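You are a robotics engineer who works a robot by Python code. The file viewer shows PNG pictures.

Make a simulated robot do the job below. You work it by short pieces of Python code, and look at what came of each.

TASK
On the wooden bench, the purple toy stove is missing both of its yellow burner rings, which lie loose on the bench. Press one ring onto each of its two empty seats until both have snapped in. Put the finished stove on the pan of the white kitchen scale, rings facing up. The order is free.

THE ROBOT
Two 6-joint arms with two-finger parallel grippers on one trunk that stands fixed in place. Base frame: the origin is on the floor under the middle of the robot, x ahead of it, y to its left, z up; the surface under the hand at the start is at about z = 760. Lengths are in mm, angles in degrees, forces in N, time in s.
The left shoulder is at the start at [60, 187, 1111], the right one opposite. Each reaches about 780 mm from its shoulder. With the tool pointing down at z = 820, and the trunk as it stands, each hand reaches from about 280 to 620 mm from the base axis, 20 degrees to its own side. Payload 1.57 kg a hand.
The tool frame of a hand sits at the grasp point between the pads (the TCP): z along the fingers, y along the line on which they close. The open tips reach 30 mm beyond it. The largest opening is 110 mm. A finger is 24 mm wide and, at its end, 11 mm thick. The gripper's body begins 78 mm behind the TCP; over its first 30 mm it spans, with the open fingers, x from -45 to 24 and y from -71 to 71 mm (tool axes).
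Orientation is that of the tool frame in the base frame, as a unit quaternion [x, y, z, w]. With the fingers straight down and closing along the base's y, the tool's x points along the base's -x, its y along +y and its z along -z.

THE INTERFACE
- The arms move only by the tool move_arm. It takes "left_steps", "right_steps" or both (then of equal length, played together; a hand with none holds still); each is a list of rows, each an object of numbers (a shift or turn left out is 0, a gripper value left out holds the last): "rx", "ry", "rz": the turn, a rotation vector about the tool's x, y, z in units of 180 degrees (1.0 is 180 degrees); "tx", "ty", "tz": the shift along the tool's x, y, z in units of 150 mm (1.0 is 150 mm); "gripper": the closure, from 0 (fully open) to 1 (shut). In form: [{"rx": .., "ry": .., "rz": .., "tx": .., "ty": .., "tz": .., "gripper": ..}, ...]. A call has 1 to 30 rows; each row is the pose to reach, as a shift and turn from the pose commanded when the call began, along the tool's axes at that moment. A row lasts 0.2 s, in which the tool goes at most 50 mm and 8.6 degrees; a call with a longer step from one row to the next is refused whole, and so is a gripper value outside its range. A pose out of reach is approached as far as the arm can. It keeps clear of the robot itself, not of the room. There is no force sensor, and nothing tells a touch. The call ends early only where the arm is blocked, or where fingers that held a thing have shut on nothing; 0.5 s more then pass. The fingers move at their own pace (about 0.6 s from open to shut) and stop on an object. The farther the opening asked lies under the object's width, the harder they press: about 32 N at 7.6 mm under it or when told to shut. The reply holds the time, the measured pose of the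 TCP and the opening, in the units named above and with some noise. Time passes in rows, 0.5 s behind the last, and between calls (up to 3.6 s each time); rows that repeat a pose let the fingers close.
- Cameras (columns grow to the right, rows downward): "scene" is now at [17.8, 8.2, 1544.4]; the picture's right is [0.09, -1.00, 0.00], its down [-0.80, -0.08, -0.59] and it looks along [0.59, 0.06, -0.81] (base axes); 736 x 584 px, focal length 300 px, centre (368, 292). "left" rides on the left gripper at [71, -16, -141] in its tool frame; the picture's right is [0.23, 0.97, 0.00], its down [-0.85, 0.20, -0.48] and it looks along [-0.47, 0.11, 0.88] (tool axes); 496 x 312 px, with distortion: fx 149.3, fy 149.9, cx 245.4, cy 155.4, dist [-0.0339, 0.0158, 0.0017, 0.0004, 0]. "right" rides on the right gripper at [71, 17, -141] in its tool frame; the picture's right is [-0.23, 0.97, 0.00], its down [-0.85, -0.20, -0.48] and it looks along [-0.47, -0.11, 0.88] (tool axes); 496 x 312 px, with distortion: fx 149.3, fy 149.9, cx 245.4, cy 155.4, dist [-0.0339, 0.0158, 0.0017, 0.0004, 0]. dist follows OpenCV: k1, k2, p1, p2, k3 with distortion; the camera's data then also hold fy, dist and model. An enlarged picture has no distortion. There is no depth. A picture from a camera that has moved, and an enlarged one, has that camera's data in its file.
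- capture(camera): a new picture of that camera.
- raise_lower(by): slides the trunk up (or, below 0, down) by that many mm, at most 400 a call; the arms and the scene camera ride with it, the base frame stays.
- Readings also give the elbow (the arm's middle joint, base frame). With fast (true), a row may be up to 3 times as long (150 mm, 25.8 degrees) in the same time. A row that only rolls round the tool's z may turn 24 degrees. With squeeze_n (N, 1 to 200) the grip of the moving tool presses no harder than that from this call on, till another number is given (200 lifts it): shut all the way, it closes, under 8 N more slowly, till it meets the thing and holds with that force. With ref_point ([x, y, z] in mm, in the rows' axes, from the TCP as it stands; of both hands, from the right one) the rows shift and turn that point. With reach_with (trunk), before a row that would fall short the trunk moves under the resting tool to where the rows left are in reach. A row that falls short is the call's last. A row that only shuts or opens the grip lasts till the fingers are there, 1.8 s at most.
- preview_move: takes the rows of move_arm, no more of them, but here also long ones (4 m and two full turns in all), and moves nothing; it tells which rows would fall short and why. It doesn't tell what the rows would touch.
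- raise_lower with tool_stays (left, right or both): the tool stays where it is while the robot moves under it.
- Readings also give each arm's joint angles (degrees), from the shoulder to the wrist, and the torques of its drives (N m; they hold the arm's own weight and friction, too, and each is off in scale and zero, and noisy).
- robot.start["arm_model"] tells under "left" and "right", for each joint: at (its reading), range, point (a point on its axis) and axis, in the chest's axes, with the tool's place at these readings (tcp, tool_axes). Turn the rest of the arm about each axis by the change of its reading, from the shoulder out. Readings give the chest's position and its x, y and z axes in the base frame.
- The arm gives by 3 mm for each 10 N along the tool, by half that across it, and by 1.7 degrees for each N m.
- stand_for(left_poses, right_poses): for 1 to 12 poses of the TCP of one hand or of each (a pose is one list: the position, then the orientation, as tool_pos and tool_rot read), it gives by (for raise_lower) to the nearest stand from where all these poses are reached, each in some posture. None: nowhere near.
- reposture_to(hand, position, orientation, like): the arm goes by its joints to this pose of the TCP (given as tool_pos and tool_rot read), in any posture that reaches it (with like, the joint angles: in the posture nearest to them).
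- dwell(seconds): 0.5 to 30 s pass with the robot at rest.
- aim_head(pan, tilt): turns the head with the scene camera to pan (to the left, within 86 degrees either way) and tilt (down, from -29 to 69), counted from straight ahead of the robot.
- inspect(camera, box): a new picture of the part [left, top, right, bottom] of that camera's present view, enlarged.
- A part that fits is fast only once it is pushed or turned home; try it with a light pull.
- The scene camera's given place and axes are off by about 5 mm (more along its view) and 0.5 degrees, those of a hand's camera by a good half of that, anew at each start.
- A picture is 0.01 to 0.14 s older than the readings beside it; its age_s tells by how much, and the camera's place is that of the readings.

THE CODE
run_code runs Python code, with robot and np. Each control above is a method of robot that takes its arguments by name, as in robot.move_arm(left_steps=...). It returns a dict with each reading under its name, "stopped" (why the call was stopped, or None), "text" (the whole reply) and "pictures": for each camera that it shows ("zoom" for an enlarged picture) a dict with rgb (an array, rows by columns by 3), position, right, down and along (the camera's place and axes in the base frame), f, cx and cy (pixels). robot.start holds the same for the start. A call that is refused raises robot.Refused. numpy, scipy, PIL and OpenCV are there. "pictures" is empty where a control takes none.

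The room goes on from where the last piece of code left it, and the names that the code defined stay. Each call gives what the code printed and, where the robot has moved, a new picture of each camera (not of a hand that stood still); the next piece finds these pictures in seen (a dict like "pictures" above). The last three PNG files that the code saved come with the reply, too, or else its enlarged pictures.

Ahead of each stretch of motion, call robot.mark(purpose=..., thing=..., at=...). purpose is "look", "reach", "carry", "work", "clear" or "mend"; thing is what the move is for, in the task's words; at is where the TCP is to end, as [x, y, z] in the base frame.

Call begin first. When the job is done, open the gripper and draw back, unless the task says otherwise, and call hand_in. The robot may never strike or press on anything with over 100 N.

Request:
begin()

```text
The code runs in /workdir/runs/start0.
time_s: 0.0
left_tool_pos: [463.6, 334.3, 1058.9]
left_tool_rot: [0.0, 1.0, 0.0, -0.002]
left_gripper_width: 110.1
left_joint angles: [20.0, 31.1, 0.0, 74.5, 0.0, 74.4, -20.0]
left_joint torques: [0.12, -12.14, -0.45, -5.03, -0.01, 0.03, 0.04]
left_elbow: [225.7, 247.2, 1338.7]
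right_tool_pos: [462.3, -81.9, 1051.3]
right_tool_rot: [0.0, 1.0, 0.0, -0.002]
right_gripper_width: 110.0
right_joint angles: [-14.7, 28.5, 0.0, 80.9, 0.0, 70.6, 14.7]
right_joint torques: [-0.85, -9.56, -0.99, -5.78, 0.11, 0.23, -0.26]
right_elbow: [218.0, -143.3, 1344.3]
trunk travel left (down, up): [-639.0, 351.0]
chest position: [1.9, 0.6, 1110.8]
chest axes: [[1.0, 0.0, -0.0015], [0.0, 1.0, -0.0007], [0.0015, 0.0007, 1.0]]
head pan, tilt: [5.4, 53.5]
at 0 s; pictures: scene, right, left
```

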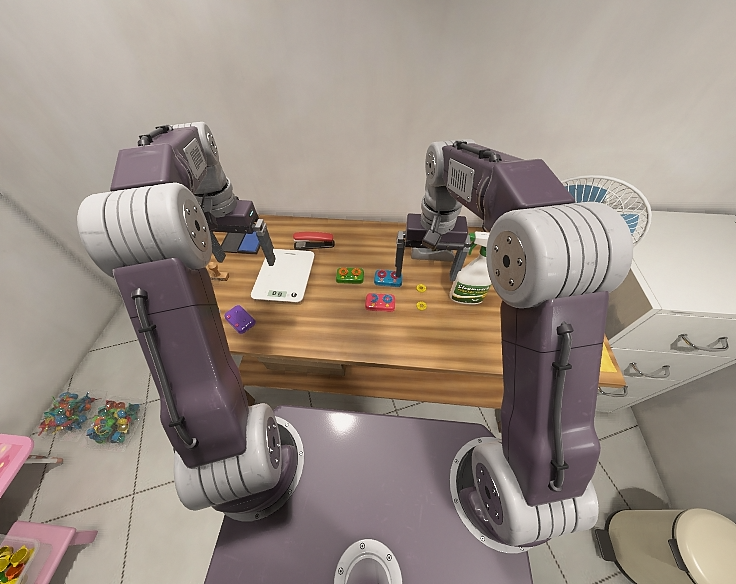

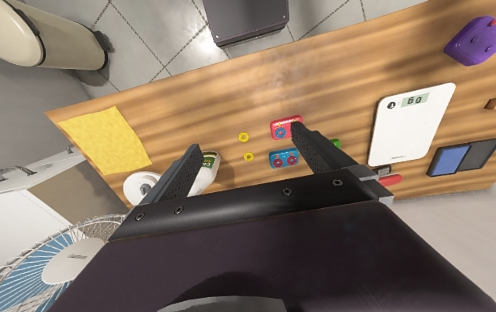

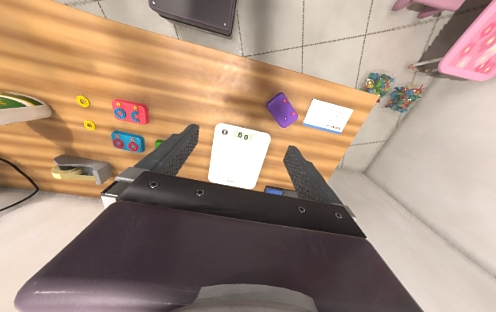

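```python
from PIL import Image
import json
print(robot.start.keys())
print(json.dumps(robot.start["arm_model"], default=lambda o: np.array(o).tolist()))
def save(p,name):
    Image.fromarray(p['rgb']).save(name)
def info(p):
    print({k:(np.round(v,4).tolist() if not isinstance(v,str) else v) for k,v in p.items() if k!='rgb'}, p['rgb'].shape)
for k,p in robot.start['pictures'].items(): info(p)
z1=robot.inspect(camera='scene',box=[205,290,285,350])['pictures']['zoom']; info(z1); save(z1,'z1.png')
z2=robot.inspect(camera='scene',box=[325,245,445,335])['pictures']['zoom']; info(z2); save(z2,'z2.png')
z3=robot.inspect(camera='left',box=[245,80,325,140])['pictures']['zoom']; info(z3); save(z3,'z3.png')
```

```text
dict_keys(['stopped', 'text', 'time_s', 'left_tool_pos', 'left_tool_rot', 'left_gripper_width', 'left_joint angles', 'left_joint torques', 'left_elbow', 'right_tool_pos', 'right_tool_rot', 'right_gripper_width', 'right_joint angles', 'right_joint torques', 'right_elbow', 'trunk travel left (down, up)', 'chest position', 'chest axes', 'head pan, tilt', 'pictures', 'arm_model'])
{"left": {"at": [20.0, 31.1, 0.0, 74.49, 0.01, 74.38, -20.01], "range": [[-129.0, 129.0], [-18.0, 155.0], [0.0, 0.0], [2.0, 147.0], [-164.0, 164.0], [-55.0, 115.0], [-172.0, 172.0]], "point": [[58.4, 186.7, -99.4], [58.3, 186.6, 0.6], [99.8, 201.7, 74.0], [223.5, 246.7, 228.2], [304.7, 276.2, 238.9], [459.4, 332.6, 193.3], [459.6, 332.6, 123.3]], "axis": [[-0.0015, -0.0007, 1.0], [-0.342, 0.9397, 0.0001], [0.0, 0.0, 0.0], [-0.342, 0.9397, 0.0001], [-0.9055, -0.3296, 0.2671], [-0.3421, 0.9397, 0.0], [-0.0021, -0.0007, 1.0]], "slides": [false, false, false, false, false, false, false], "tcp": [459.9, 332.7, -49.7], "tool_axes": [[-1.0, 0.0001, -0.0021], [0.0001, 1.0, 0.0007], [0.0021, 0.0007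, -1.0]]}, "right": {"at": [-14.68, 28.49, 0.0, 80.92, -0.01, 70.56, 14.68], "range": [[-129.0, 129.0], [-18.0, 155.0], [0.0, 0.0], [2.0, 147.0], [-164.0, 164.0], [-55.0, 115.0], [-172.0, 172.0]], "point": [[58.4, -188.1, -99.7], [58.3, -188.1, 0.3], [97.7, -177.8, 75.7], [218.1, -146.4, 235.7], [302.2, -124.3, 240.6], [458.2, -83.5, 184.1], [458.4, -83.4, 114.1]], "axis": [[0.0015, 0.0007, -1.0], [-0.2534, 0.9674, 0.0003], [0.0, 0.0, 0.0], [-0.2534, 0.9674, 0.0003], [0.9129, 0.2392, -0.3308], [-0.2534, 0.9674, 0.0001], [0.0021, 0.0006, -1.0]], "slides": [false, false, false, false, false, false, false], "tcp": [458.7, -83.3, -58.9], "tool_axes": [[-1.0, 0.0, -0.0021], [0.0, 1.0, 0.0006], [0.0021, 0.0006, -1.0]]}}
{'position': [17.8, 8.2, 1544.4], 'right': [0.0938, -0.9956, 0.0006], 'down': [-0.8015, -0.0759, -0.5932], 'along': [0.5906, 0.0552, -0.8051], 'f': 299.8, 'cx': 368.0, 'cy': 292.0, 'age_s': 0.029} (584, 736, 3)
{'position': [389.7, -64.0, 1190.1], 'right': [0.2271, 0.9738, -0.0008], 'down': [0.8564, -0.1993, 0.4763], 'along': [0.4637, -0.1088, -0.8793], 'f': 149.3, 'cx': 245.4, 'cy': 155.4, 'fy': 149.9, 'dist': [-0.0339, 0.0158, 0.0017, 0.0004, 0.0], 'model': 'radial', 'age_s': 0.036} (312, 496, 3)
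{'position': [392.9, 315.9, 1200.3], 'right': [-0.2263, 0.9741, 0.0005], 'down': [0.8559, 0.1986, 0.4773], 'along': [0.4649, 0.1084, -0.8787], 'f': 149.3, 'cx': 245.4, 'cy': 155.4, 'fy': 149.9, 'dist': [-0.0339, 0.0158, 0.0017, 0.0004, 0.0], 'model': 'radial', 'age_s': 0.039} (312, 496, 3)
{'position': [17.8, 8.2, 1544.4], 'right': [0.0938, -0.9956, 0.0006], 'down': [-0.8015, -0.0759, -0.5932], 'along': [0.5906, 0.0552, -0.8051], 'f': 2758.3, 'cx': 1499.6, 'cy': 34.4, 'age_s': 0.029} (584, 736, 3)
{'position': [17.8, 8.2, 1544.4], 'right': [0.0938, -0.9956, 0.0006], 'down': [-0.8015, -0.0759, -0.5932], 'along': [0.5906, 0.0552, -0.8051], 'f': 1838.9, 'cx': 263.7, 'cy': 304.3, 'age_s': 0.029} (584, 736, 3)
{'position': [392.9, 315.9, 1200.3], 'right': [-0.2263, 0.9741, 0.0005], 'down': [0.8559, 0.1986, 0.4773], 'along': [0.4649, 0.1084, -0.8787], 'f': 761.9, 'cx': 42.8, 'cy': 389.8, 'age_s': 0.039} (312, 496, 3)
at 0 s; pictures: z1.png, z2.png, z3.png
```

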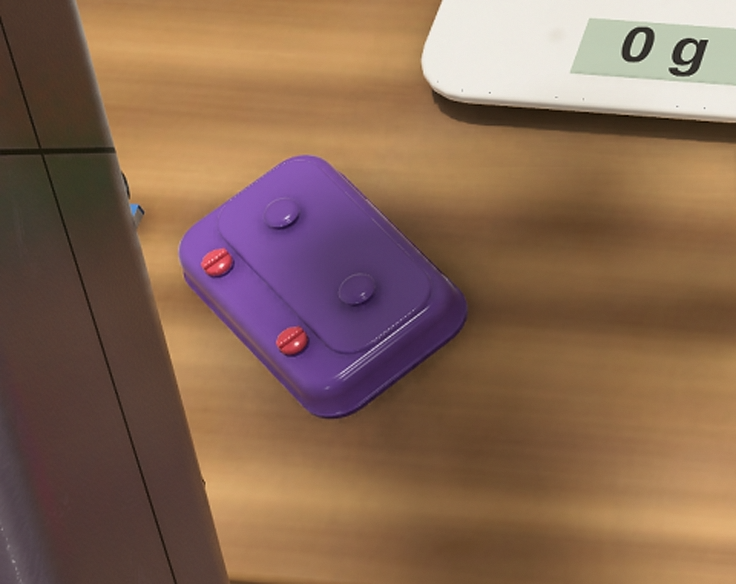

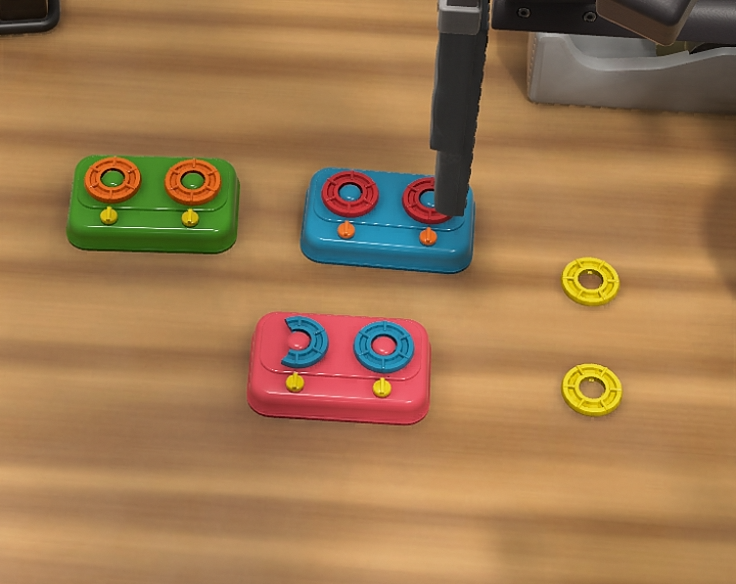

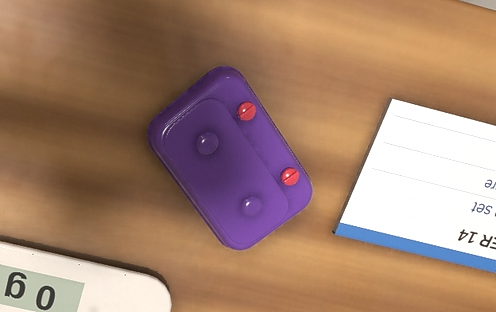

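```python
z4=robot.inspect(camera='scene',box=[402,278,442,318])['pictures']['zoom']; info(z4); save(z4,'z1.png')
z5=robot.inspect(camera='right',box=[225,110,315,170])['pictures']['zoom']; info(z5); Image.fromarray(z5['rgb']).resize((992,624),Image.LANCZOS).save('z2.png')
z6=robot.inspect(camera='left',box=[195,80,375,200])['pictures']['zoom']; info(z6); Image.fromarray(z6['rgb']).rotate(180).resize((992,624),Image.LANCZOS).save('z3.png')
```

```text
{'position': [17.8, 8.2, 1544.4], 'right': [0.0938, -0.9956, 0.0006], 'down': [-0.8015, -0.0759, -0.5932], 'along': [0.5906, 0.0552, -0.8051], 'f': 4377.4, 'cx': -420.4, 'cy': 204.4, 'age_s': 0.029} (584, 736, 3)
{'position': [389.7, -64.0, 1190.1], 'right': [0.2271, 0.9738, -0.0008], 'down': [0.8564, -0.1993, 0.4763], 'along': [0.4637, -0.1088, -0.8793], 'f': 771.1, 'cx': 119.4, 'cy': 236.0, 'age_s': 0.036} (312, 496, 3)
{'position': [392.9, 315.9, 1200.3], 'right': [-0.2263, 0.9741, 0.0005], 'down': [0.8559, 0.1986, 0.4773], 'along': [0.4649, 0.1084, -0.8787], 'f': 382.3, 'cx': 144.2, 'cy': 196.5, 'age_s': 0.039} (312, 496, 3)
at 0 s; pictures: z1.png, z2.png, z3.png
```

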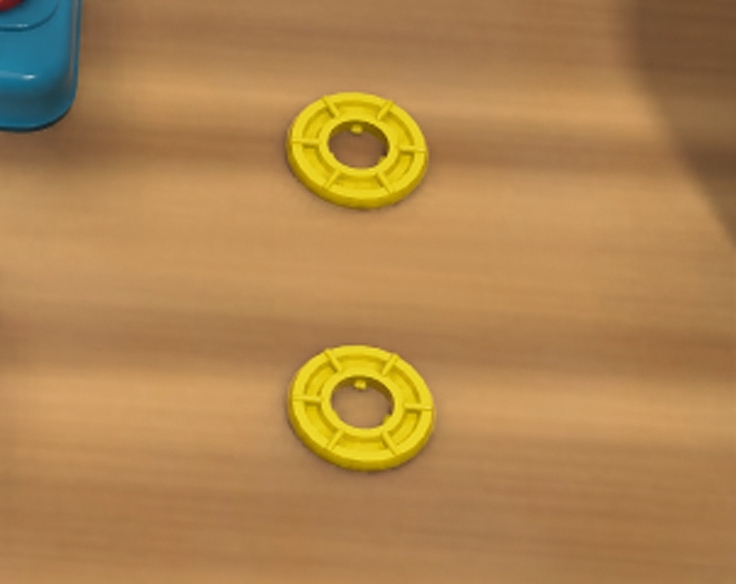

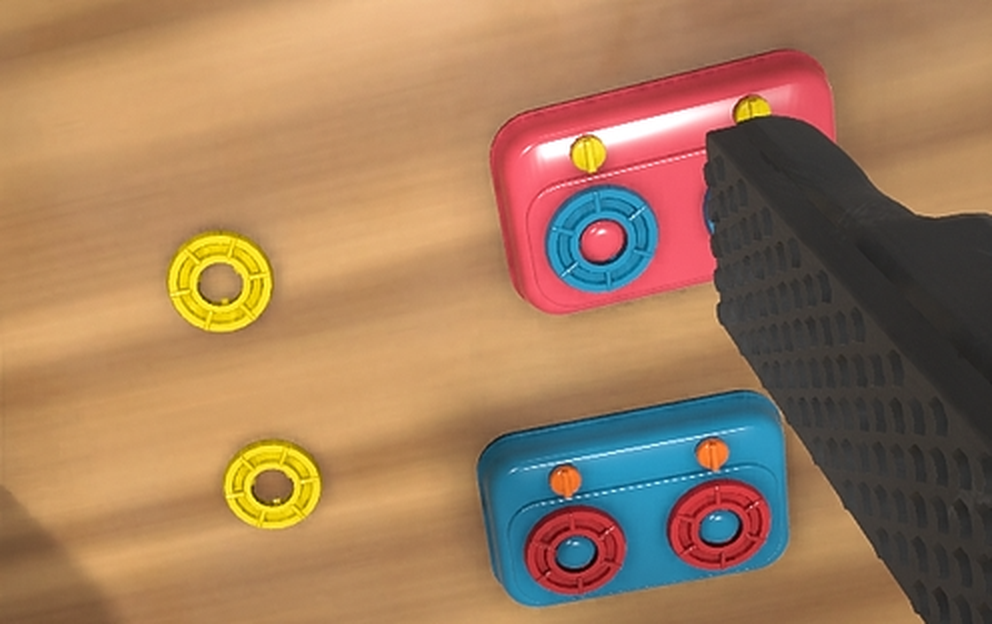

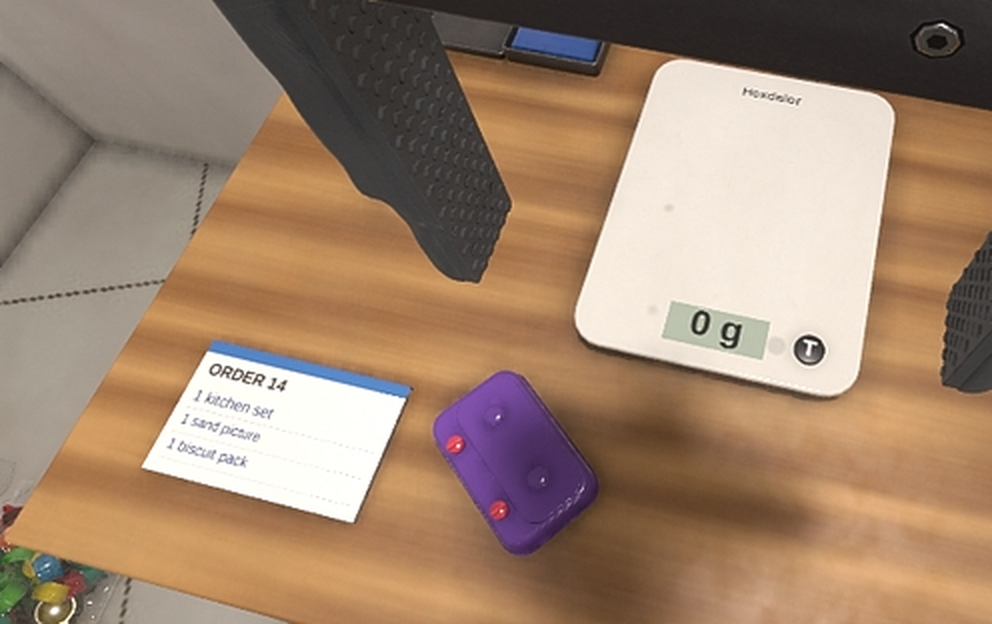

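```python
import cv2
from scipy.spatial.transform import Rotation as R, Slerp
def ray(p,u,v):
    if p.get('dist') is not None:
        K=np.array([[p['f'],0,p['cx']],[0,p.get('fy',p['f']),p['cy']],[0,0,1.]])
        x,y=cv2.undistortPoints(np.array([[[u,v]]],float),K,np.array(p['dist'],float))[0,0]
    else:
        x=(u-p['cx'])/p['f']; y=(v-p['cy'])/p['f']
    d=x*np.array(p['right'])+y*np.array(p['down'])+np.array(p['along'])
    return np.array(p['position'],float), d/np.linalg.norm(d)
def onz(p,u,v,z):
    o,d=ray(p,u,v); return o+d*(z-o[2])/d[2]
def tri(*obs):
    A=np.zeros((3,3));b=np.zeros(3);rs=[]
    for p,u,v in obs:
        o,d=ray(p,u,v);M=np.eye(3)-np.outer(d,d);A+=M;b+=M@o;rs.append((o,M))
    X=np.linalg.solve(A,b)
    return X.round(1),[round(float(np.linalg.norm(M@(X-o))),2) for o,M in rs]
def proj(p,X):
    d=np.atleast_2d(X)-np.array(p['position'])
    c=np.stack([d@np.array(p['right']),d@np.array(p['down']),d@np.array(p['along'])],1)
    if p.get('dist') is not None:
        K=np.array([[p['f'],0,p['cx']],[0,p.get('fy',p['f']),p['cy']],[0,0,1.]])
        return cv2.projectPoints(c,np.zeros(3),np.zeros(3),K,np.array(p['dist'],float))[0][:,0]
    return np.stack([p['cx']+p['f']*c[:,0]/c[:,2],p['cy']+p['f']*c[:,1]/c[:,2]],1)
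print('ring near',tri((z4,362,403),(z5,220/2,283/2)))
print('ring far',tri((z4,358,145),(z5,272/2,486/2)))
print('stud near',tri((z1,356,288),(z3,207,143)))
print('stud far',tri((z1,282,212),(z3,251,206)))
print('knob near',tri((z1,291,340),(z3,247,111)))
print('knob far',tri((z1,217,262),(z3,290,177)))
print('ring dia', np.linalg.norm(onz(z4,289,405,765)-onz(z4,435,410,765)), np.linalg.norm(onz(z5,166/2,283/2,765)-onz(z5,273/2,283/2,765)))
print('hole dia', np.linalg.norm(onz(z4,331,405,765)-onz(z4,393,405,765)))
print('stud dia', np.linalg.norm(onz(z1,338,290,785)-onz(z1,375,288,785)))
z7=robot.inspect(camera='right',box=[426,10,496,75])['pictures']['zoom']; info(z7); Image.fromarray(z7['rgb']).resize((992,624),Image.LANCZOS).save('z1.png')
z8=robot.inspect(camera='left',box=[65,85,165,160])['pictures']['zoom']; info(z8); Image.fromarray(z8['rgb']).resize((992,624),Image.LANCZOS).save('z2.png')
z9=robot.inspect(camera='scene',box=[200,210,520,380])['pictures']['zoom']; info(z9); Image.fromarray(z9['rgb']).resize((1472,1168),Image.LANCZOS).save('z3.png')
```

```text
ring near (array([ 548.5, -108. ,  771.4]), [1.05, 1.05])
ring far (array([ 617. , -107.8,  772.2]), [1.05, 1.05])
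stud near (array([450.3, 423.4, 767.6]), [1.38, 1.38])
stud far (array([478.7, 460.4, 763.9]), [1.12, 1.12])
knob near (array([430. , 439.2, 765.7]), [0.9, 0.9])
knob far (array([458.7, 476.6, 761.5]), [0.72, 0.72])
ring dia 31.119345631960993 31.453048942234375
hole dia 13.267228268711966
stud dia 11.681201888054565
{'position': [389.7, -64.0, 1190.1], 'right': [0.2271, 0.9738, -0.0008], 'down': [0.8564, -0.1993, 0.4763], 'along': [0.4637, -0.1088, -0.8793], 'f': 700.4, 'cx': -692.6, 'cy': 677.9, 'age_s': 0.036} (312, 496, 3)
{'position': [392.9, 315.9, 1200.3], 'right': [-0.2263, 0.9741, 0.0005], 'down': [0.8559, 0.1986, 0.4773], 'along': [0.4649, 0.1084, -0.8787], 'f': 608.9, 'cx': 787.6, 'cy': 293.0, 'age_s': 0.039} (312, 496, 3)
{'position': [17.8, 8.2, 1544.4], 'right': [0.0938, -0.9956, 0.0006], 'down': [-0.8015, -0.0759, -0.5932], 'along': [0.5906, 0.0552, -0.8051], 'f': 689.6, 'cx': 386.4, 'cy': 285.1, 'age_s': 0.029} (584, 736, 3)
at 0 s; pictures: z1.png, z2.png, z3.png
```

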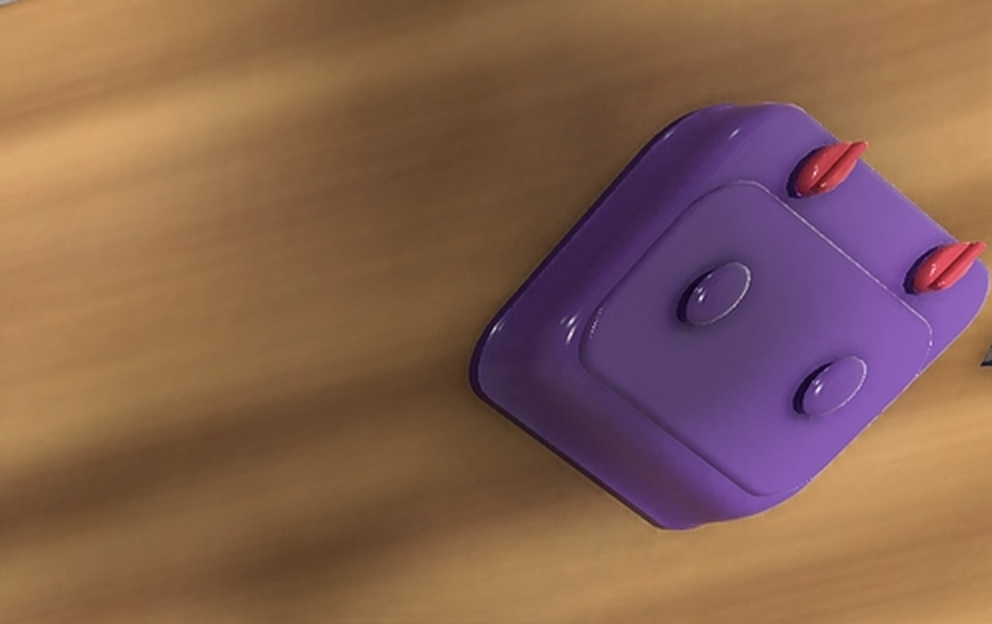

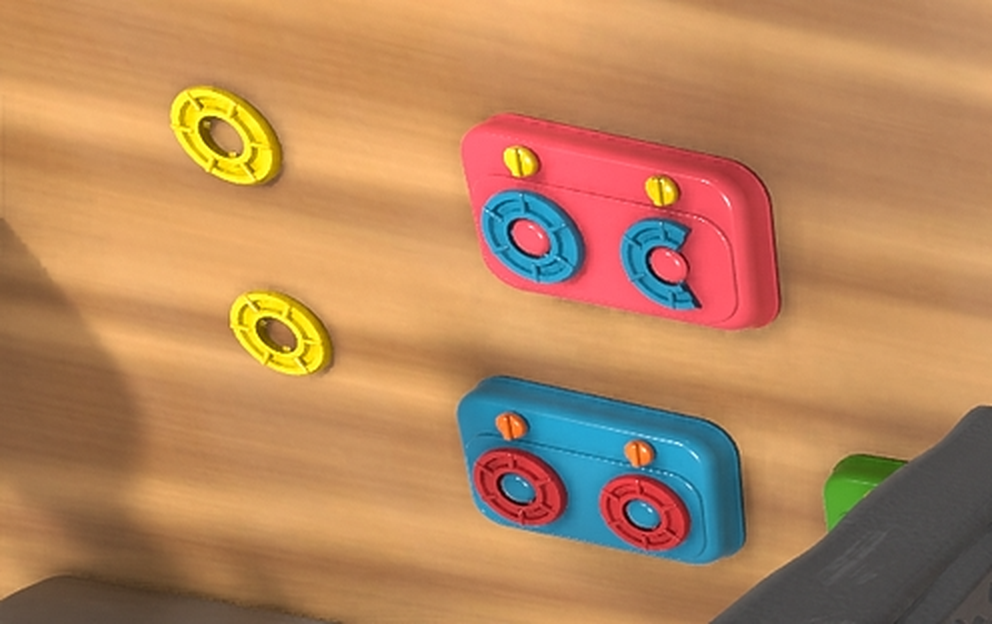

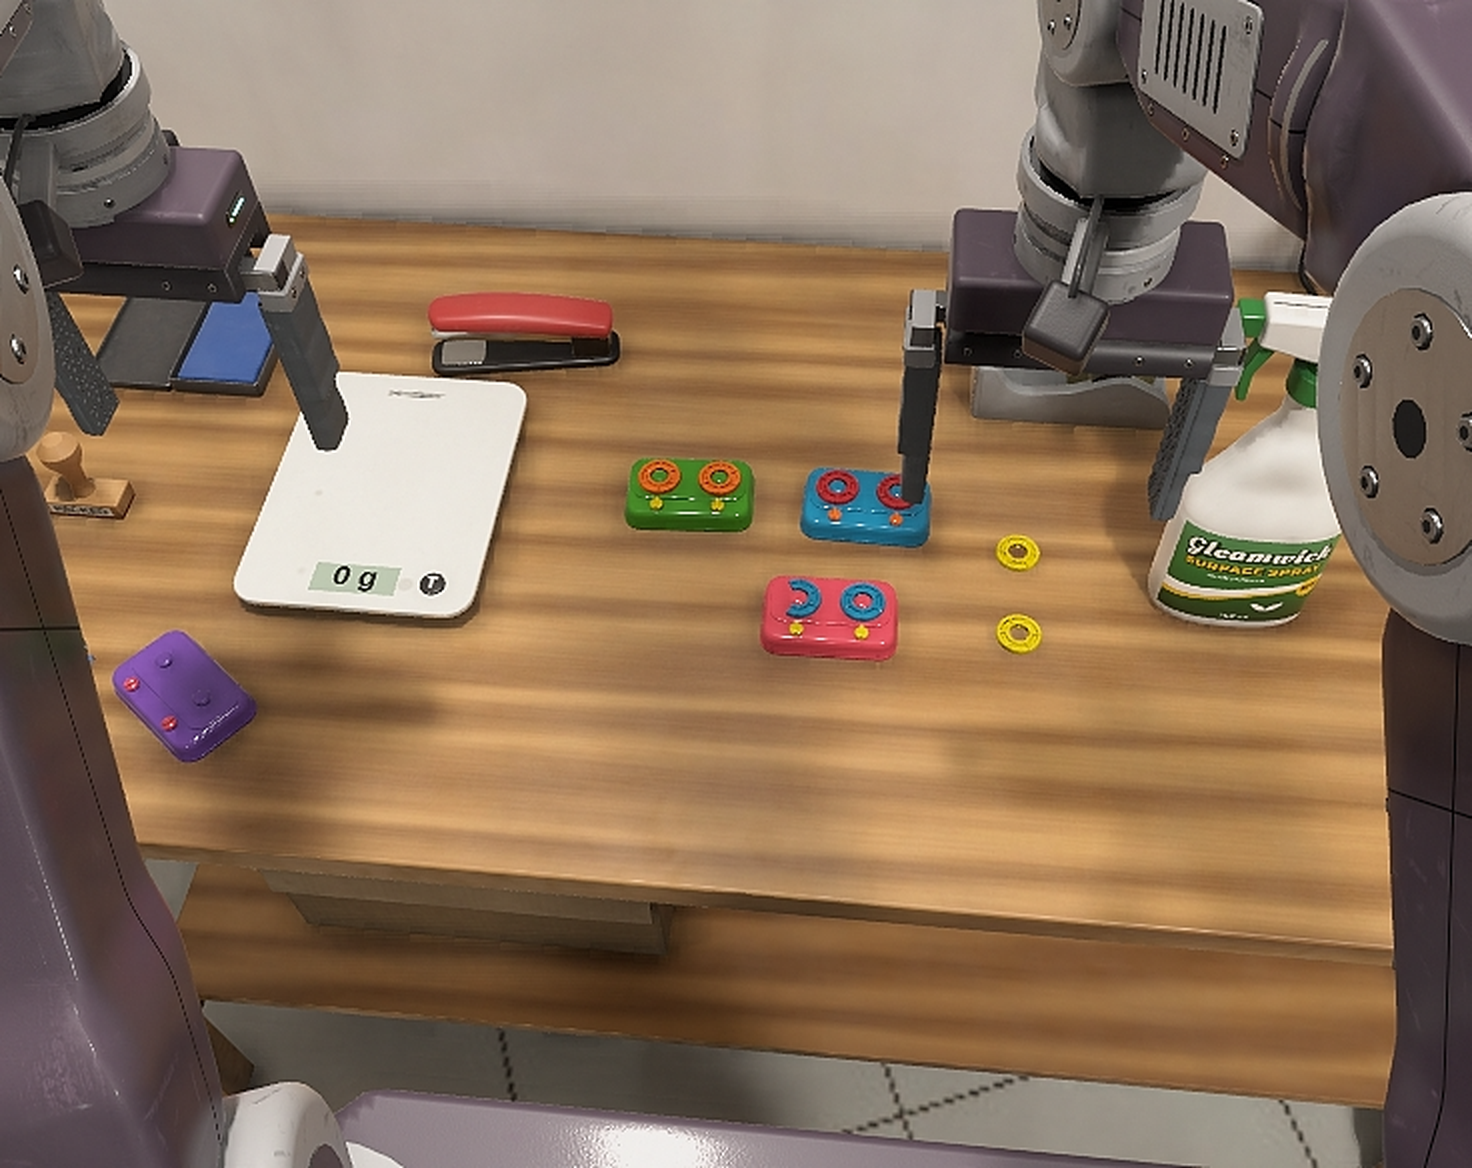

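```python
print('ring near',tri((z8,223/2,135/2),(z5,220/2,283/2)), tri((z4,362,403),(z8,223/2,135/2),(z5,220/2,283/2)))
print('ring far',tri((z8,278/2,333/2),(z5,272/2,486/2)),tri((z4,358,145),(z8,278/2,333/2),(z5,272/2,486/2)))
print('pink stud',tri((z8,530/2,238/2),(z5,602/2,240/2)))
print('blue stud',tri((z8,516/2,488/2),(z5,575/2,551/2)),tri((z8,642/2,514/2),(z5,720/2,527/2)))
print('stud near',tri((z7,720/2,292/2),(z3,207,143)),tri((z1,356,288),(z7,720/2,292/2),(z3,207,143)))
print('stud far',tri((z7,835/2,385/2),(z3,251,206)),tri((z1,282,212),(z7,835/2,385/2),(z3,251,206)))
for nm,(u,v) in dict(sc1=(238,600),sc2=(468,617),sc3=(525,385),bot1=(1150,605),bot2=(1290,625),edge1=(150,845),edge2=(1380,940),tape=(975,415),pink1=(762,655),pink2=(897,660)).items():
    print(nm,onz(z9,u/2,v/2,758).round())
```

```text
ring near (array([ 551.4, -107. ,  772.6]), [2.98, 2.98]) (array([ 551.5, -108.6,  769.8]), [1.93, 3.88, 2.52])
ring far (array([ 620.4, -106.9,  772.6]), [2.98, 2.98]) (array([ 620.7, -108.4,  770. ]), [2.04, 3.91, 2.43])
pink stud (array([ 5.569e+02, -4.000e-01,  7.895e+02]), [3.39, 3.39])
blue stud (array([654.2, -20.2, 790. ]), [3.21, 3.21]) (array([655. ,  23.4, 790.3]), [2.87, 2.87])
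stud near (array([443.1, 415.3, 795.4]), [4.21, 4.21]) (array([442. , 416.4, 790.1]), [4.88, 4.02, 6.01])
stud far (array([468.6, 448.3, 796.5]), [4.06, 4.06]) (array([467.7, 449.8, 791. ]), [5.31, 3.78, 6.11])
sc1 [534. 431. 758.]
sc2 [535. 268. 758.]
sc3 [756. 273. 758.]
bot1 [ 589. -202.  758.]
bot2 [ 582. -297.  758.]
edge1 [349. 425. 758.]
edge2 [ 358. -321.  758.]
tape [758. -79. 758.]
pink1 [523.  63. 758.]
pink2 [528. -29. 758.]
at 0 s; pictures: none, as the robot has not moved
```

```python
def zoom(cam,box,name=None,s=2):
    p=robot.inspect(camera=cam,box=[int(round(b)) for b in box])['pictures']['zoom']
    if name:
        im=Image.fromarray(p['rgb']); im.resize((im.width*s,im.height*s),Image.LANCZOS).save(name)
    return p
f1=zoom('right',[140,135,240,205],'z1.png')
f2=zoom('right',[275,112,375,182],'z2.png')
f3=zoom('scene',[385,215,485,290],'z3.png')
```

```text
at 0 s; pictures: z1.png, z2.png, z3.png
```

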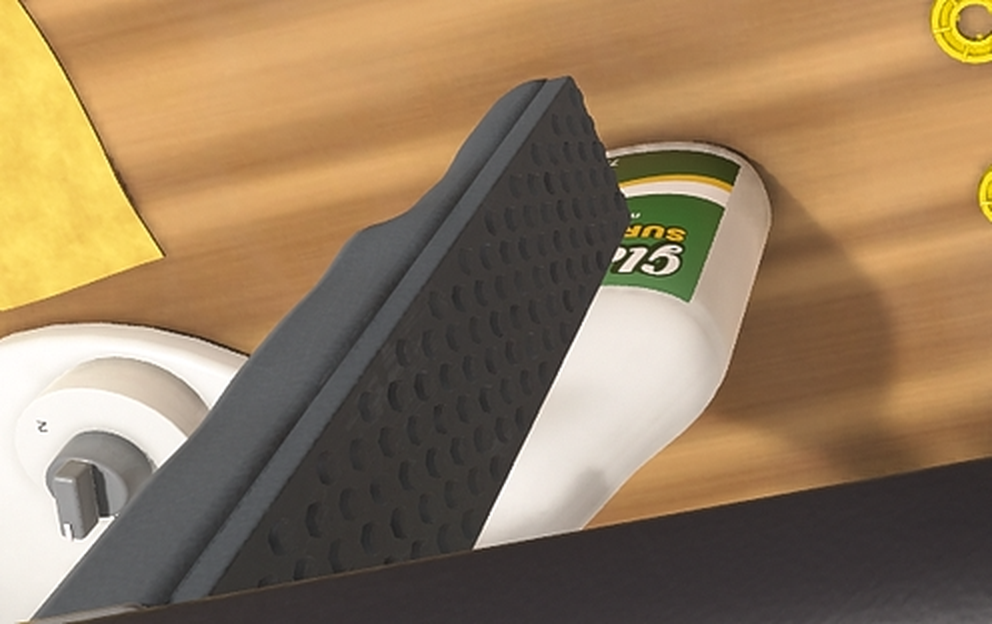

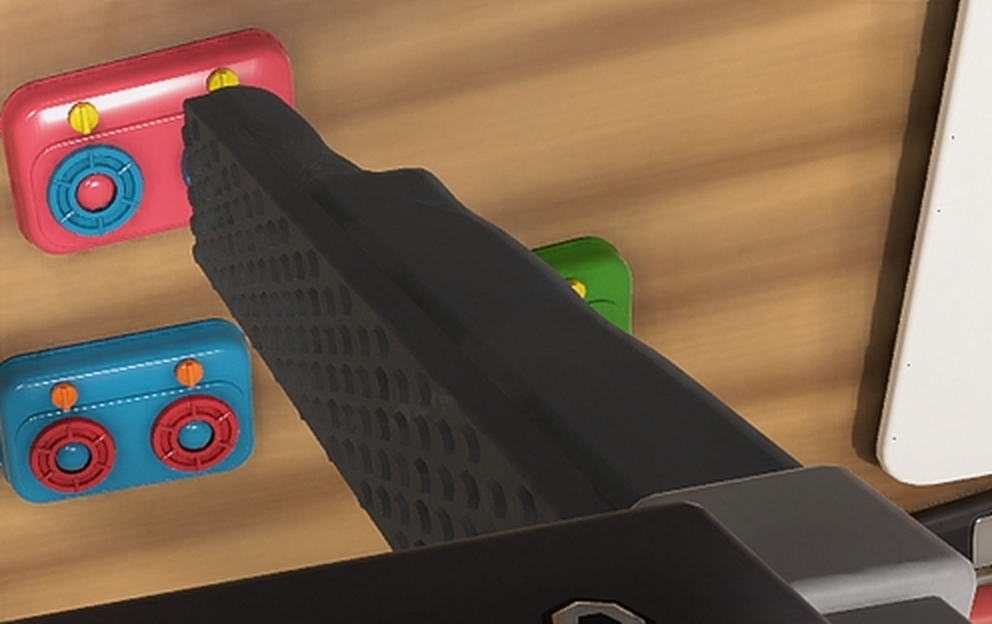

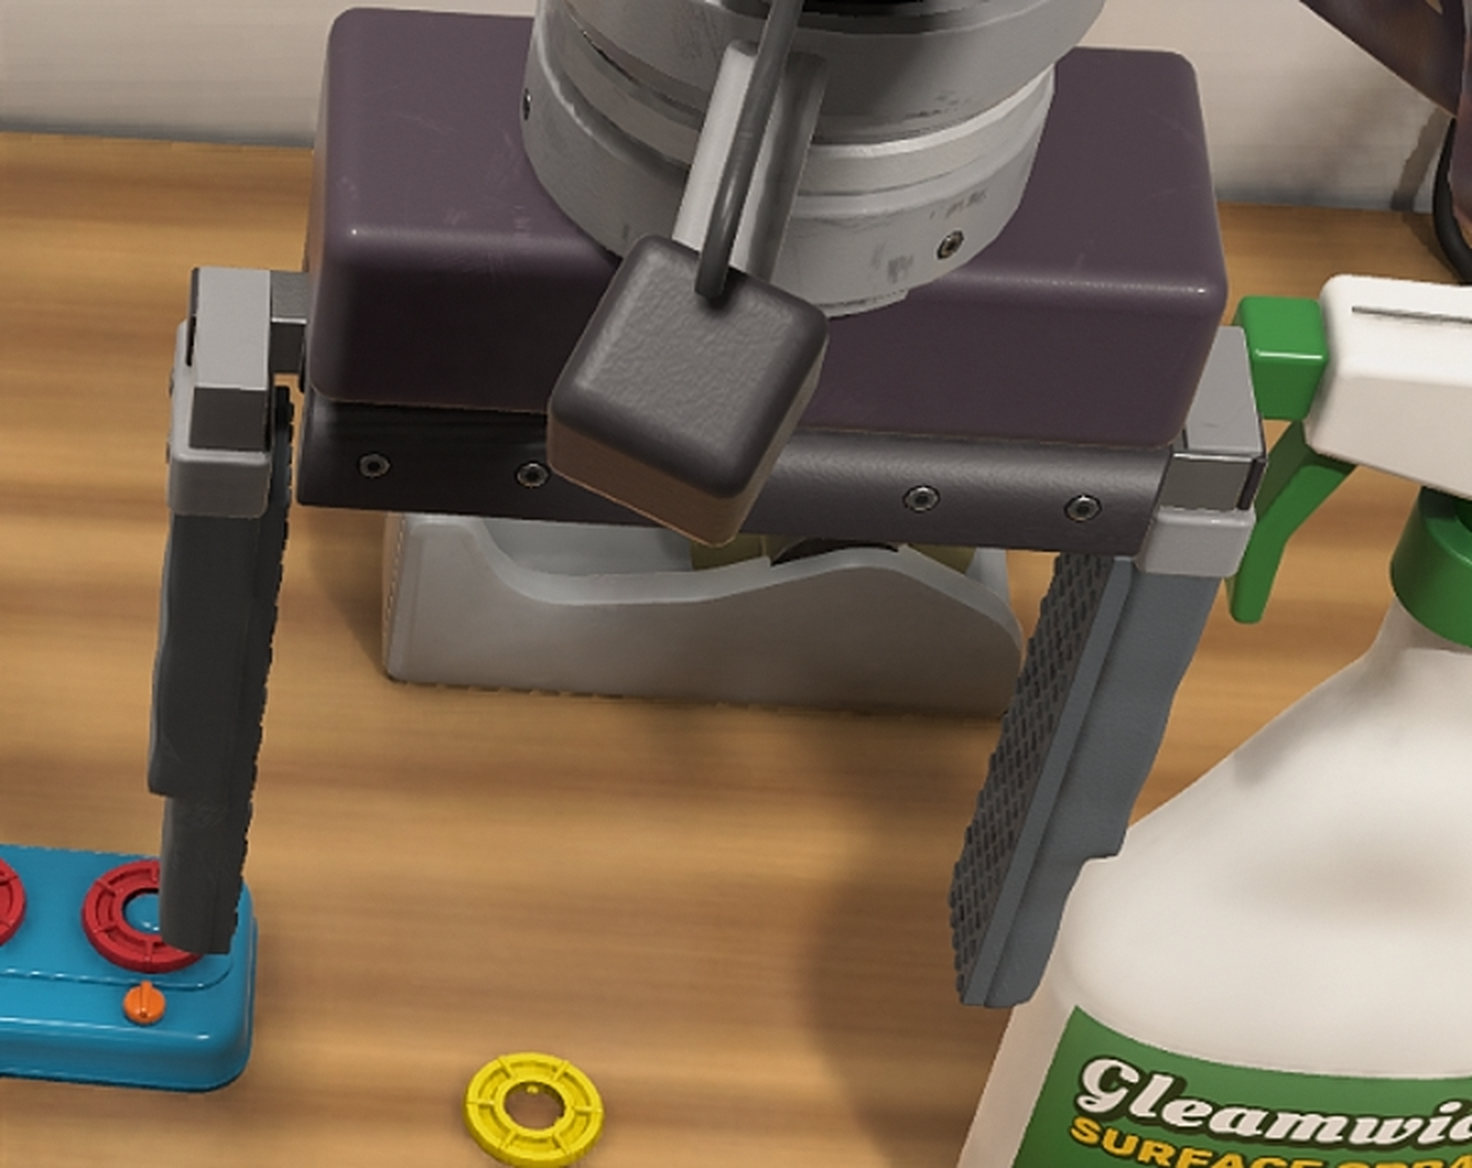

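```python
S=robot.start
def pose(r,h): return np.array(r[h+'_tool_pos'],float), R.from_quat(r[h+'_tool_rot'])
def cam_in_tool(p,P):
    t,r=P; q=dict(p); 
    q['position']=r.inv().apply(np.array(p['position'])-t)
    for k in ('right','down','along'): q[k]=r.inv().apply(np.array(p[k]))
    return q
def onplane(p,u,v,ax,val):
    o,d=ray(p,u,v); return o+d*(val-o[ax])/d[ax]
PR=pose(S,'right')
q1=cam_in_tool(f1,PR); q2=cam_in_tool(f2,PR); info(q1)
for q,u,v,y in [(q1,569,76,-55),(q1,630,218,-55),(q2,185,99,55),(q2,192,252,55)]:
    print(onplane(q,u/2,v/2,1,y).round(1), onplane(q,u/2,v/2,2,30).round(1))
print('bottle nozzle', onplane(f3,1240/2,330/2,0,605).round(), onplane(f3,1240/2,615/2,0,605).round(),onplane(f3,1075/2,880/2,0,605).round())
R0=R.from_quat([0,1,0,0])
def ori(yaw,tilt=0,roll=0):
    # tilt>0: fingers point outward along heading yaw
    return R.from_euler('z',yaw,degrees=True)*R.from_euler('y',-tilt,degrees=True)*R.from_euler('x',roll,degrees=True)*R0
print(ori(0,20).apply([0,0,1]))
def pl(p,r): return list(map(float,p))+list(map(float,r.as_quat()))
for tilt in (0,4,6,8,10,12,15):
    r=ori(8,tilt); p=np.array([621,-108,765])-r.apply([0,0,30])
    print(tilt, robot.stand_for(right_poses=[pl(p,r)])['text'])
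r=ori(8,0); p=np.array([552,-108,765])-r.apply([0,0,30])
print(robot.stand_for(right_poses=[pl(p,r)])['text'])
```

```text
{'position': [73.1546, 17.9, -138.5085], 'right': [-0.2271, 0.9738, -0.0001], 'down': [-0.8545, -0.1993, -0.4797], 'along': [-0.4672, -0.1088, 0.8774], 'f': 657.8, 'cx': 495.7, 'cy': 91.5, 'age_s': 0.036} (312, 496, 3)
[ 14.7 -55.   26.4] [ 13.4 -56.6  30. ]
[ -8.5 -55.   26.7] [-10.2 -56.5  30. ]
[17.4 55.  19.1] [13.6 57.6 30. ]
[-4.9 55.  22.7] [-8.4 56.7 30. ]
bottle nozzle [ 605. -194. 1019.] [ 605. -213.  950.] [ 605. -201.  873.]
[ 0.34202014  0.         -0.93969262]
0 by: None
4 by: None
6 by: None
8 by: None
10 by: None
12 by: -100.0
15 by: -100.0
by: -100.0
at 0 s; pictures: scene
```

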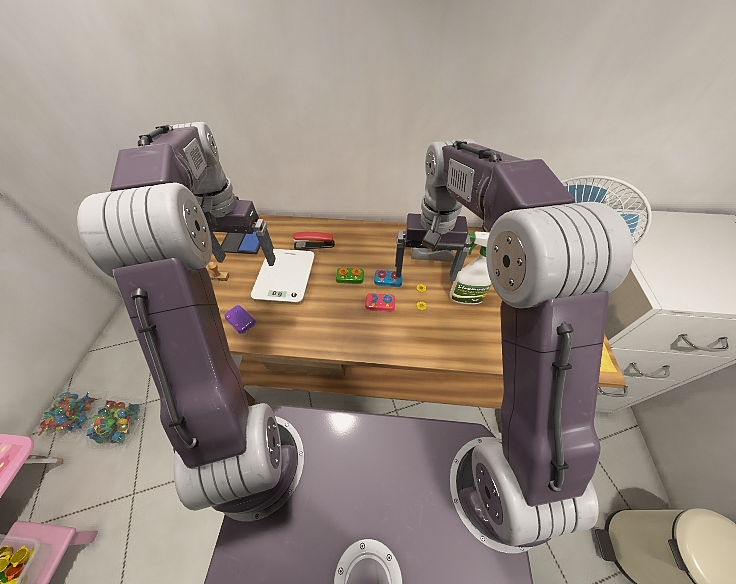

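```python
from scipy import ndimage as ndi
from scipy.optimize import least_squares
LM={'yn':([551.5,-108,770],'yellow'),'yf':([620.5,-108,770],'yellow'),'pb':([557,-0.5,788],'blue'),'br1':([654,-20,788],'red'),'br2':([655,23.5,788],'red')}
LM['go1']=(onz(z9,719/2,478/2,788).tolist(),'orange'); LM['go2']=(onz(z9,659/2,477/2,788).tolist(),'orange')
print(LM)
def score(rgb,col):
    a=cv2.GaussianBlur(rgb.astype(np.float32),(0,0),0.8); r,g,b=a[...,0],a[...,1],a[...,2]; s=r+g+b+10
    if col=='yellow': return (g-0.5*r-b)/s-0.075
    if col=='blue': return (g-r)/s+0.03
    if col=='red': return (r-b)/s-0.03
    if col=='orange': return (r-g)/s-0.05
    if col=='knob': return (r-b)/s-0.08
def zoom_at(cam,X,full=None,k=6,name=None,s=2):
    if full is None: full=robot.capture(camera=cam)['pictures'][cam]
    H,W=full['rgb'].shape[:2]
    u,v=proj(full,X)[0]
    if not(0<u<W and 0<v<H): return None
    w=W/k;h=H/k
    l=min(max(u-w/2,0),W-w);t=min(max(v-h/2,0),H-h)
    return zoom(cam,[l,t,l+w,t+h],name,s)
def circle(X,r,n=72,Rm=None):
    a=np.linspace(0,2*np.pi,n,endpoint=False); c=np.stack([r*np.cos(a),r*np.sin(a),0*a],1)
    if Rm is not None: c=Rm.apply(c)
    return np.array(X)+c
def outline(p,X,col,r0=15.5,rin=0.6,rout=1.35,n=90):
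    sc=score(p['rgb'],col)
    m=ndi.binary_fill_holes(sc>0); 
    lab,nl=ndi.label(sc>0); u,v=proj(p,X)[0]
    A=cv2.contourArea(proj(p,circle(X,r0)).astype(np.float32))
    best=None
    for i in range(1,nl+1):
        mm=lab==i
        if not 0.3*A<mm.sum()<1.6*A: continue
        cy,cx=ndi.center_of_mass(ndi.binary_fill_holes(mm)); d=np.hypot(cx-u,cy-v)
        if best is None or d<best[0]: best=(d,cx,cy)
    if best is None or best[0]>np.sqrt(A)*0.8: return None
    C=onz(p,best[1],best[2],X[2]); pts=[]
    for a in np.linspace(0,2*np.pi,n,endpoint=False):
        rr=np.linspace(rin*r0,rout*r0,120)
        uv=proj(p,C+np.outer(rr,[np.cos(a),np.sin(a),0]))
        val=ndi.map_coordinates(sc,[uv[:,1],uv[:,0]],order=1,mode='nearest')
        idx=np.where((val[:-1]>0)&(val[1:]<=0))[0]
        if len(idx)==0: continue
        i=idx[-1]; t=val[i]/(val[i]-val[i+1]); pts.append(uv[i]*(1-t)+uv[i+1]*t)
    return np.array(pts)
def fit_centre(p,pts,z):
    P=np.array([onz(p,u,v,z) for u,v in pts])[:,:2]; m=P.mean(0)
    def f(x):
        d=P-x[:2]; a=np.arctan2(d[:,1],d[:,0]); return np.hypot(*d.T)-(x[2]+x[3]*np.cos(2*a)+x[4]*np.sin(2*a))
    s=least_squares(f,[m[0],m[1],15,0,0],loss='soft_l1',f_scale=0.2)
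    return proj(p,[s.x[0],s.x[1],z])[0], s.x, float(np.sqrt(np.mean(f(s.x)**2)))
OBS=[]
def survey(cam,tag,names=None,show=None):
    r=robot.capture(camera=cam); full=r['pictures'][cam]; tiles=[]
    for nm in names or LM:
        X,col=LM[nm]; p=zoom_at(cam,X,full)
        if p is None: continue
        pts=outline(p,X,col) if col!='knob' else outline(p,X,col,r0=5,rin=0.4,rout=1.9)
        if pts is None or len(pts)<60: print(cam,nm,'not found'); continue
        uv,x,e=fit_centre(p,pts,X[2]); ok=e<0.4
        print(cam,nm,x.round(2),round(e,2),'' if ok else 'REJ')
        if ok: OBS.append(dict(cam=cam,tag=tag,nm=nm,p=p,uv=uv,pts=pts,rad=x[2]))
        im=p['rgb'].copy()
        for u,v in pts: cv2.circle(im,(int(round(u)),int(round(v))),0,(255,255,255),-1)
        w=max(np.ptp(pts,axis=0))*0.7
        tiles.append(np.array(Image.fromarray(im).crop((int(uv[0]-w),int(uv[1]-w),int(uv[0]+w),int(uv[1]+w))).resize((220,220),Image.LANCZOS)))
    if show and tiles: Image.fromarray(np.hstack(tiles)).save(show)
    return r
POSES={'t0':S}
r=survey('right','t0',show='z1.png'); print(r['text'], r.keys())
r=survey('left','t0',show='z2.png'); r=survey('scene','t0',show='z3.png')
```

```text
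{'yn': ([551.5, -108, 770], 'yellow'), 'yf': ([620.5, -108, 770], 'yellow'), 'pb': ([557, -0.5, 788], 'blue'), 'br1': ([654, -20, 788], 'red'), 'br2': ([655, 23.5, 788], 'red'), 'go1': ([650.7339340179484, 106.13635812291808, 788.0000000000001], 'orange'), 'go2': ([647.6083000602099, 149.0640716189175, 788.0], 'orange')}
right yn [ 5.4857e+02 -1.0719e+02  1.5180e+01  9.0000e-02 -0.0000e+00] 0.07 
right yf [ 6.1731e+02 -1.0687e+02  1.5120e+01  8.0000e-02 -2.0000e-02] 0.15 
right pb [ 5.536e+02 -6.200e-01  1.531e+01  1.000e-01  1.300e-01] 0.04 
right br1 [ 6.5113e+02 -2.0250e+01  1.5620e+01  2.6000e-01  1.2000e-01] 0.05 
right br2 [6.5209e+02 2.3180e+01 1.5670e+01 2.9000e-01 1.8000e-01] 0.06 
right go1 not found
right go2 not found
taken dict_keys(['stopped', 'text', 'taken', 'pictures'])
left yn [ 5.5557e+02 -1.0977e+02  1.5690e+01 -4.5000e-01 -3.6000e-01] 0.15 
left yf [ 6.2467e+02 -1.0981e+02  1.5620e+01 -4.3000e-01 -5.1000e-01] 0.15 
left pb [ 5.6064e+02 -1.9000e+00  1.5570e+01 -2.4000e-01 -3.6000e-01] 0.06 
left br1 [ 6.5837e+02 -2.1920e+01  1.6010e+01 -1.4000e-01 -5.7000e-01] 0.09 
left br2 [ 6.5913e+02  2.1550e+01  1.5980e+01 -8.0000e-02 -5.2000e-01] 0.1 
left go1 not found
left go2 not found
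scene yn [ 5.4813e+02 -1.0860e+02  1.5180e+01  2.2000e-01 -7.0000e-02] 0.2 
scene yf [ 6.1709e+02 -1.0869e+02  1.5270e+01  2.8000e-01 -9.0000e-02] 0.2 
scene pb [ 5.5243e+02 -2.4400e+00  1.5380e+01  3.4000e-01  1.0000e-02] 0.05 
scene br1 not found
scene br2 not found
scene go1 not found
scene go2 not found
at 0 s; pictures: z1.png, z2.png, z3.png
```

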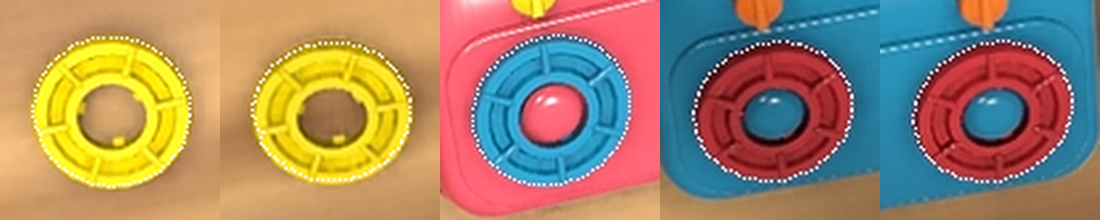

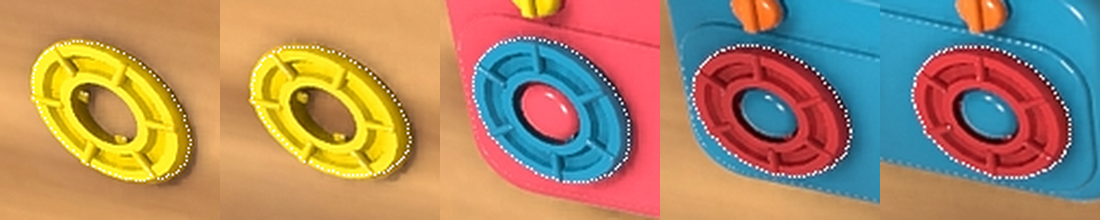

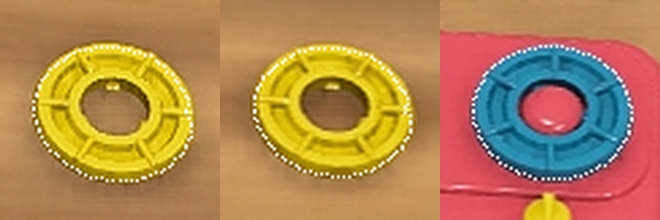

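```python
np.set_printoptions(suppress=True,precision=3,linewidth=150)
LM['kn0']=(onz(z3,247,111,786).tolist(),'knob'); LM['kf0']=(onz(z3,290,177,786).tolist(),'knob')
a=zoom('left',[241,84,324,136],'z1.png'); A0=a
b=zoom('scene',[440,215,520,315],'z2.png',1)
c=zoom('left',[0,70,110,140],'z3.png')
poses_l=[pl([450,435,800],ori(53,0)),pl([445,70,800],ori(53,0)),pl([440,60,800],ori(53,22)),pl([635,345,820],ori(20,22))]
poses_r=[pl([550,-108,797],ori(5,0)),pl([619,-108,799],ori(8,13)),pl([435,50,815],ori(5,0)),pl([460,85,815],ori(5,13))]
print(robot.stand_for(left_poses=poses_l)['text'],robot.stand_for(right_poses=poses_r)['text'])
for p in poses_l: print(robot.stand_for(left_poses=[p])['text'])
for p in poses_r: print(robot.stand_for(right_poses=[p])['text'])
```

```text
by: 0.0 by: -100.0
by: 0.0
by: 0.0
by: 0.0
by: 0.0
by: 0.0
by: -100.0
by: 0.0
by: 0.0
at 0 s; pictures: scene, z1.png, z2.png, z3.png
```

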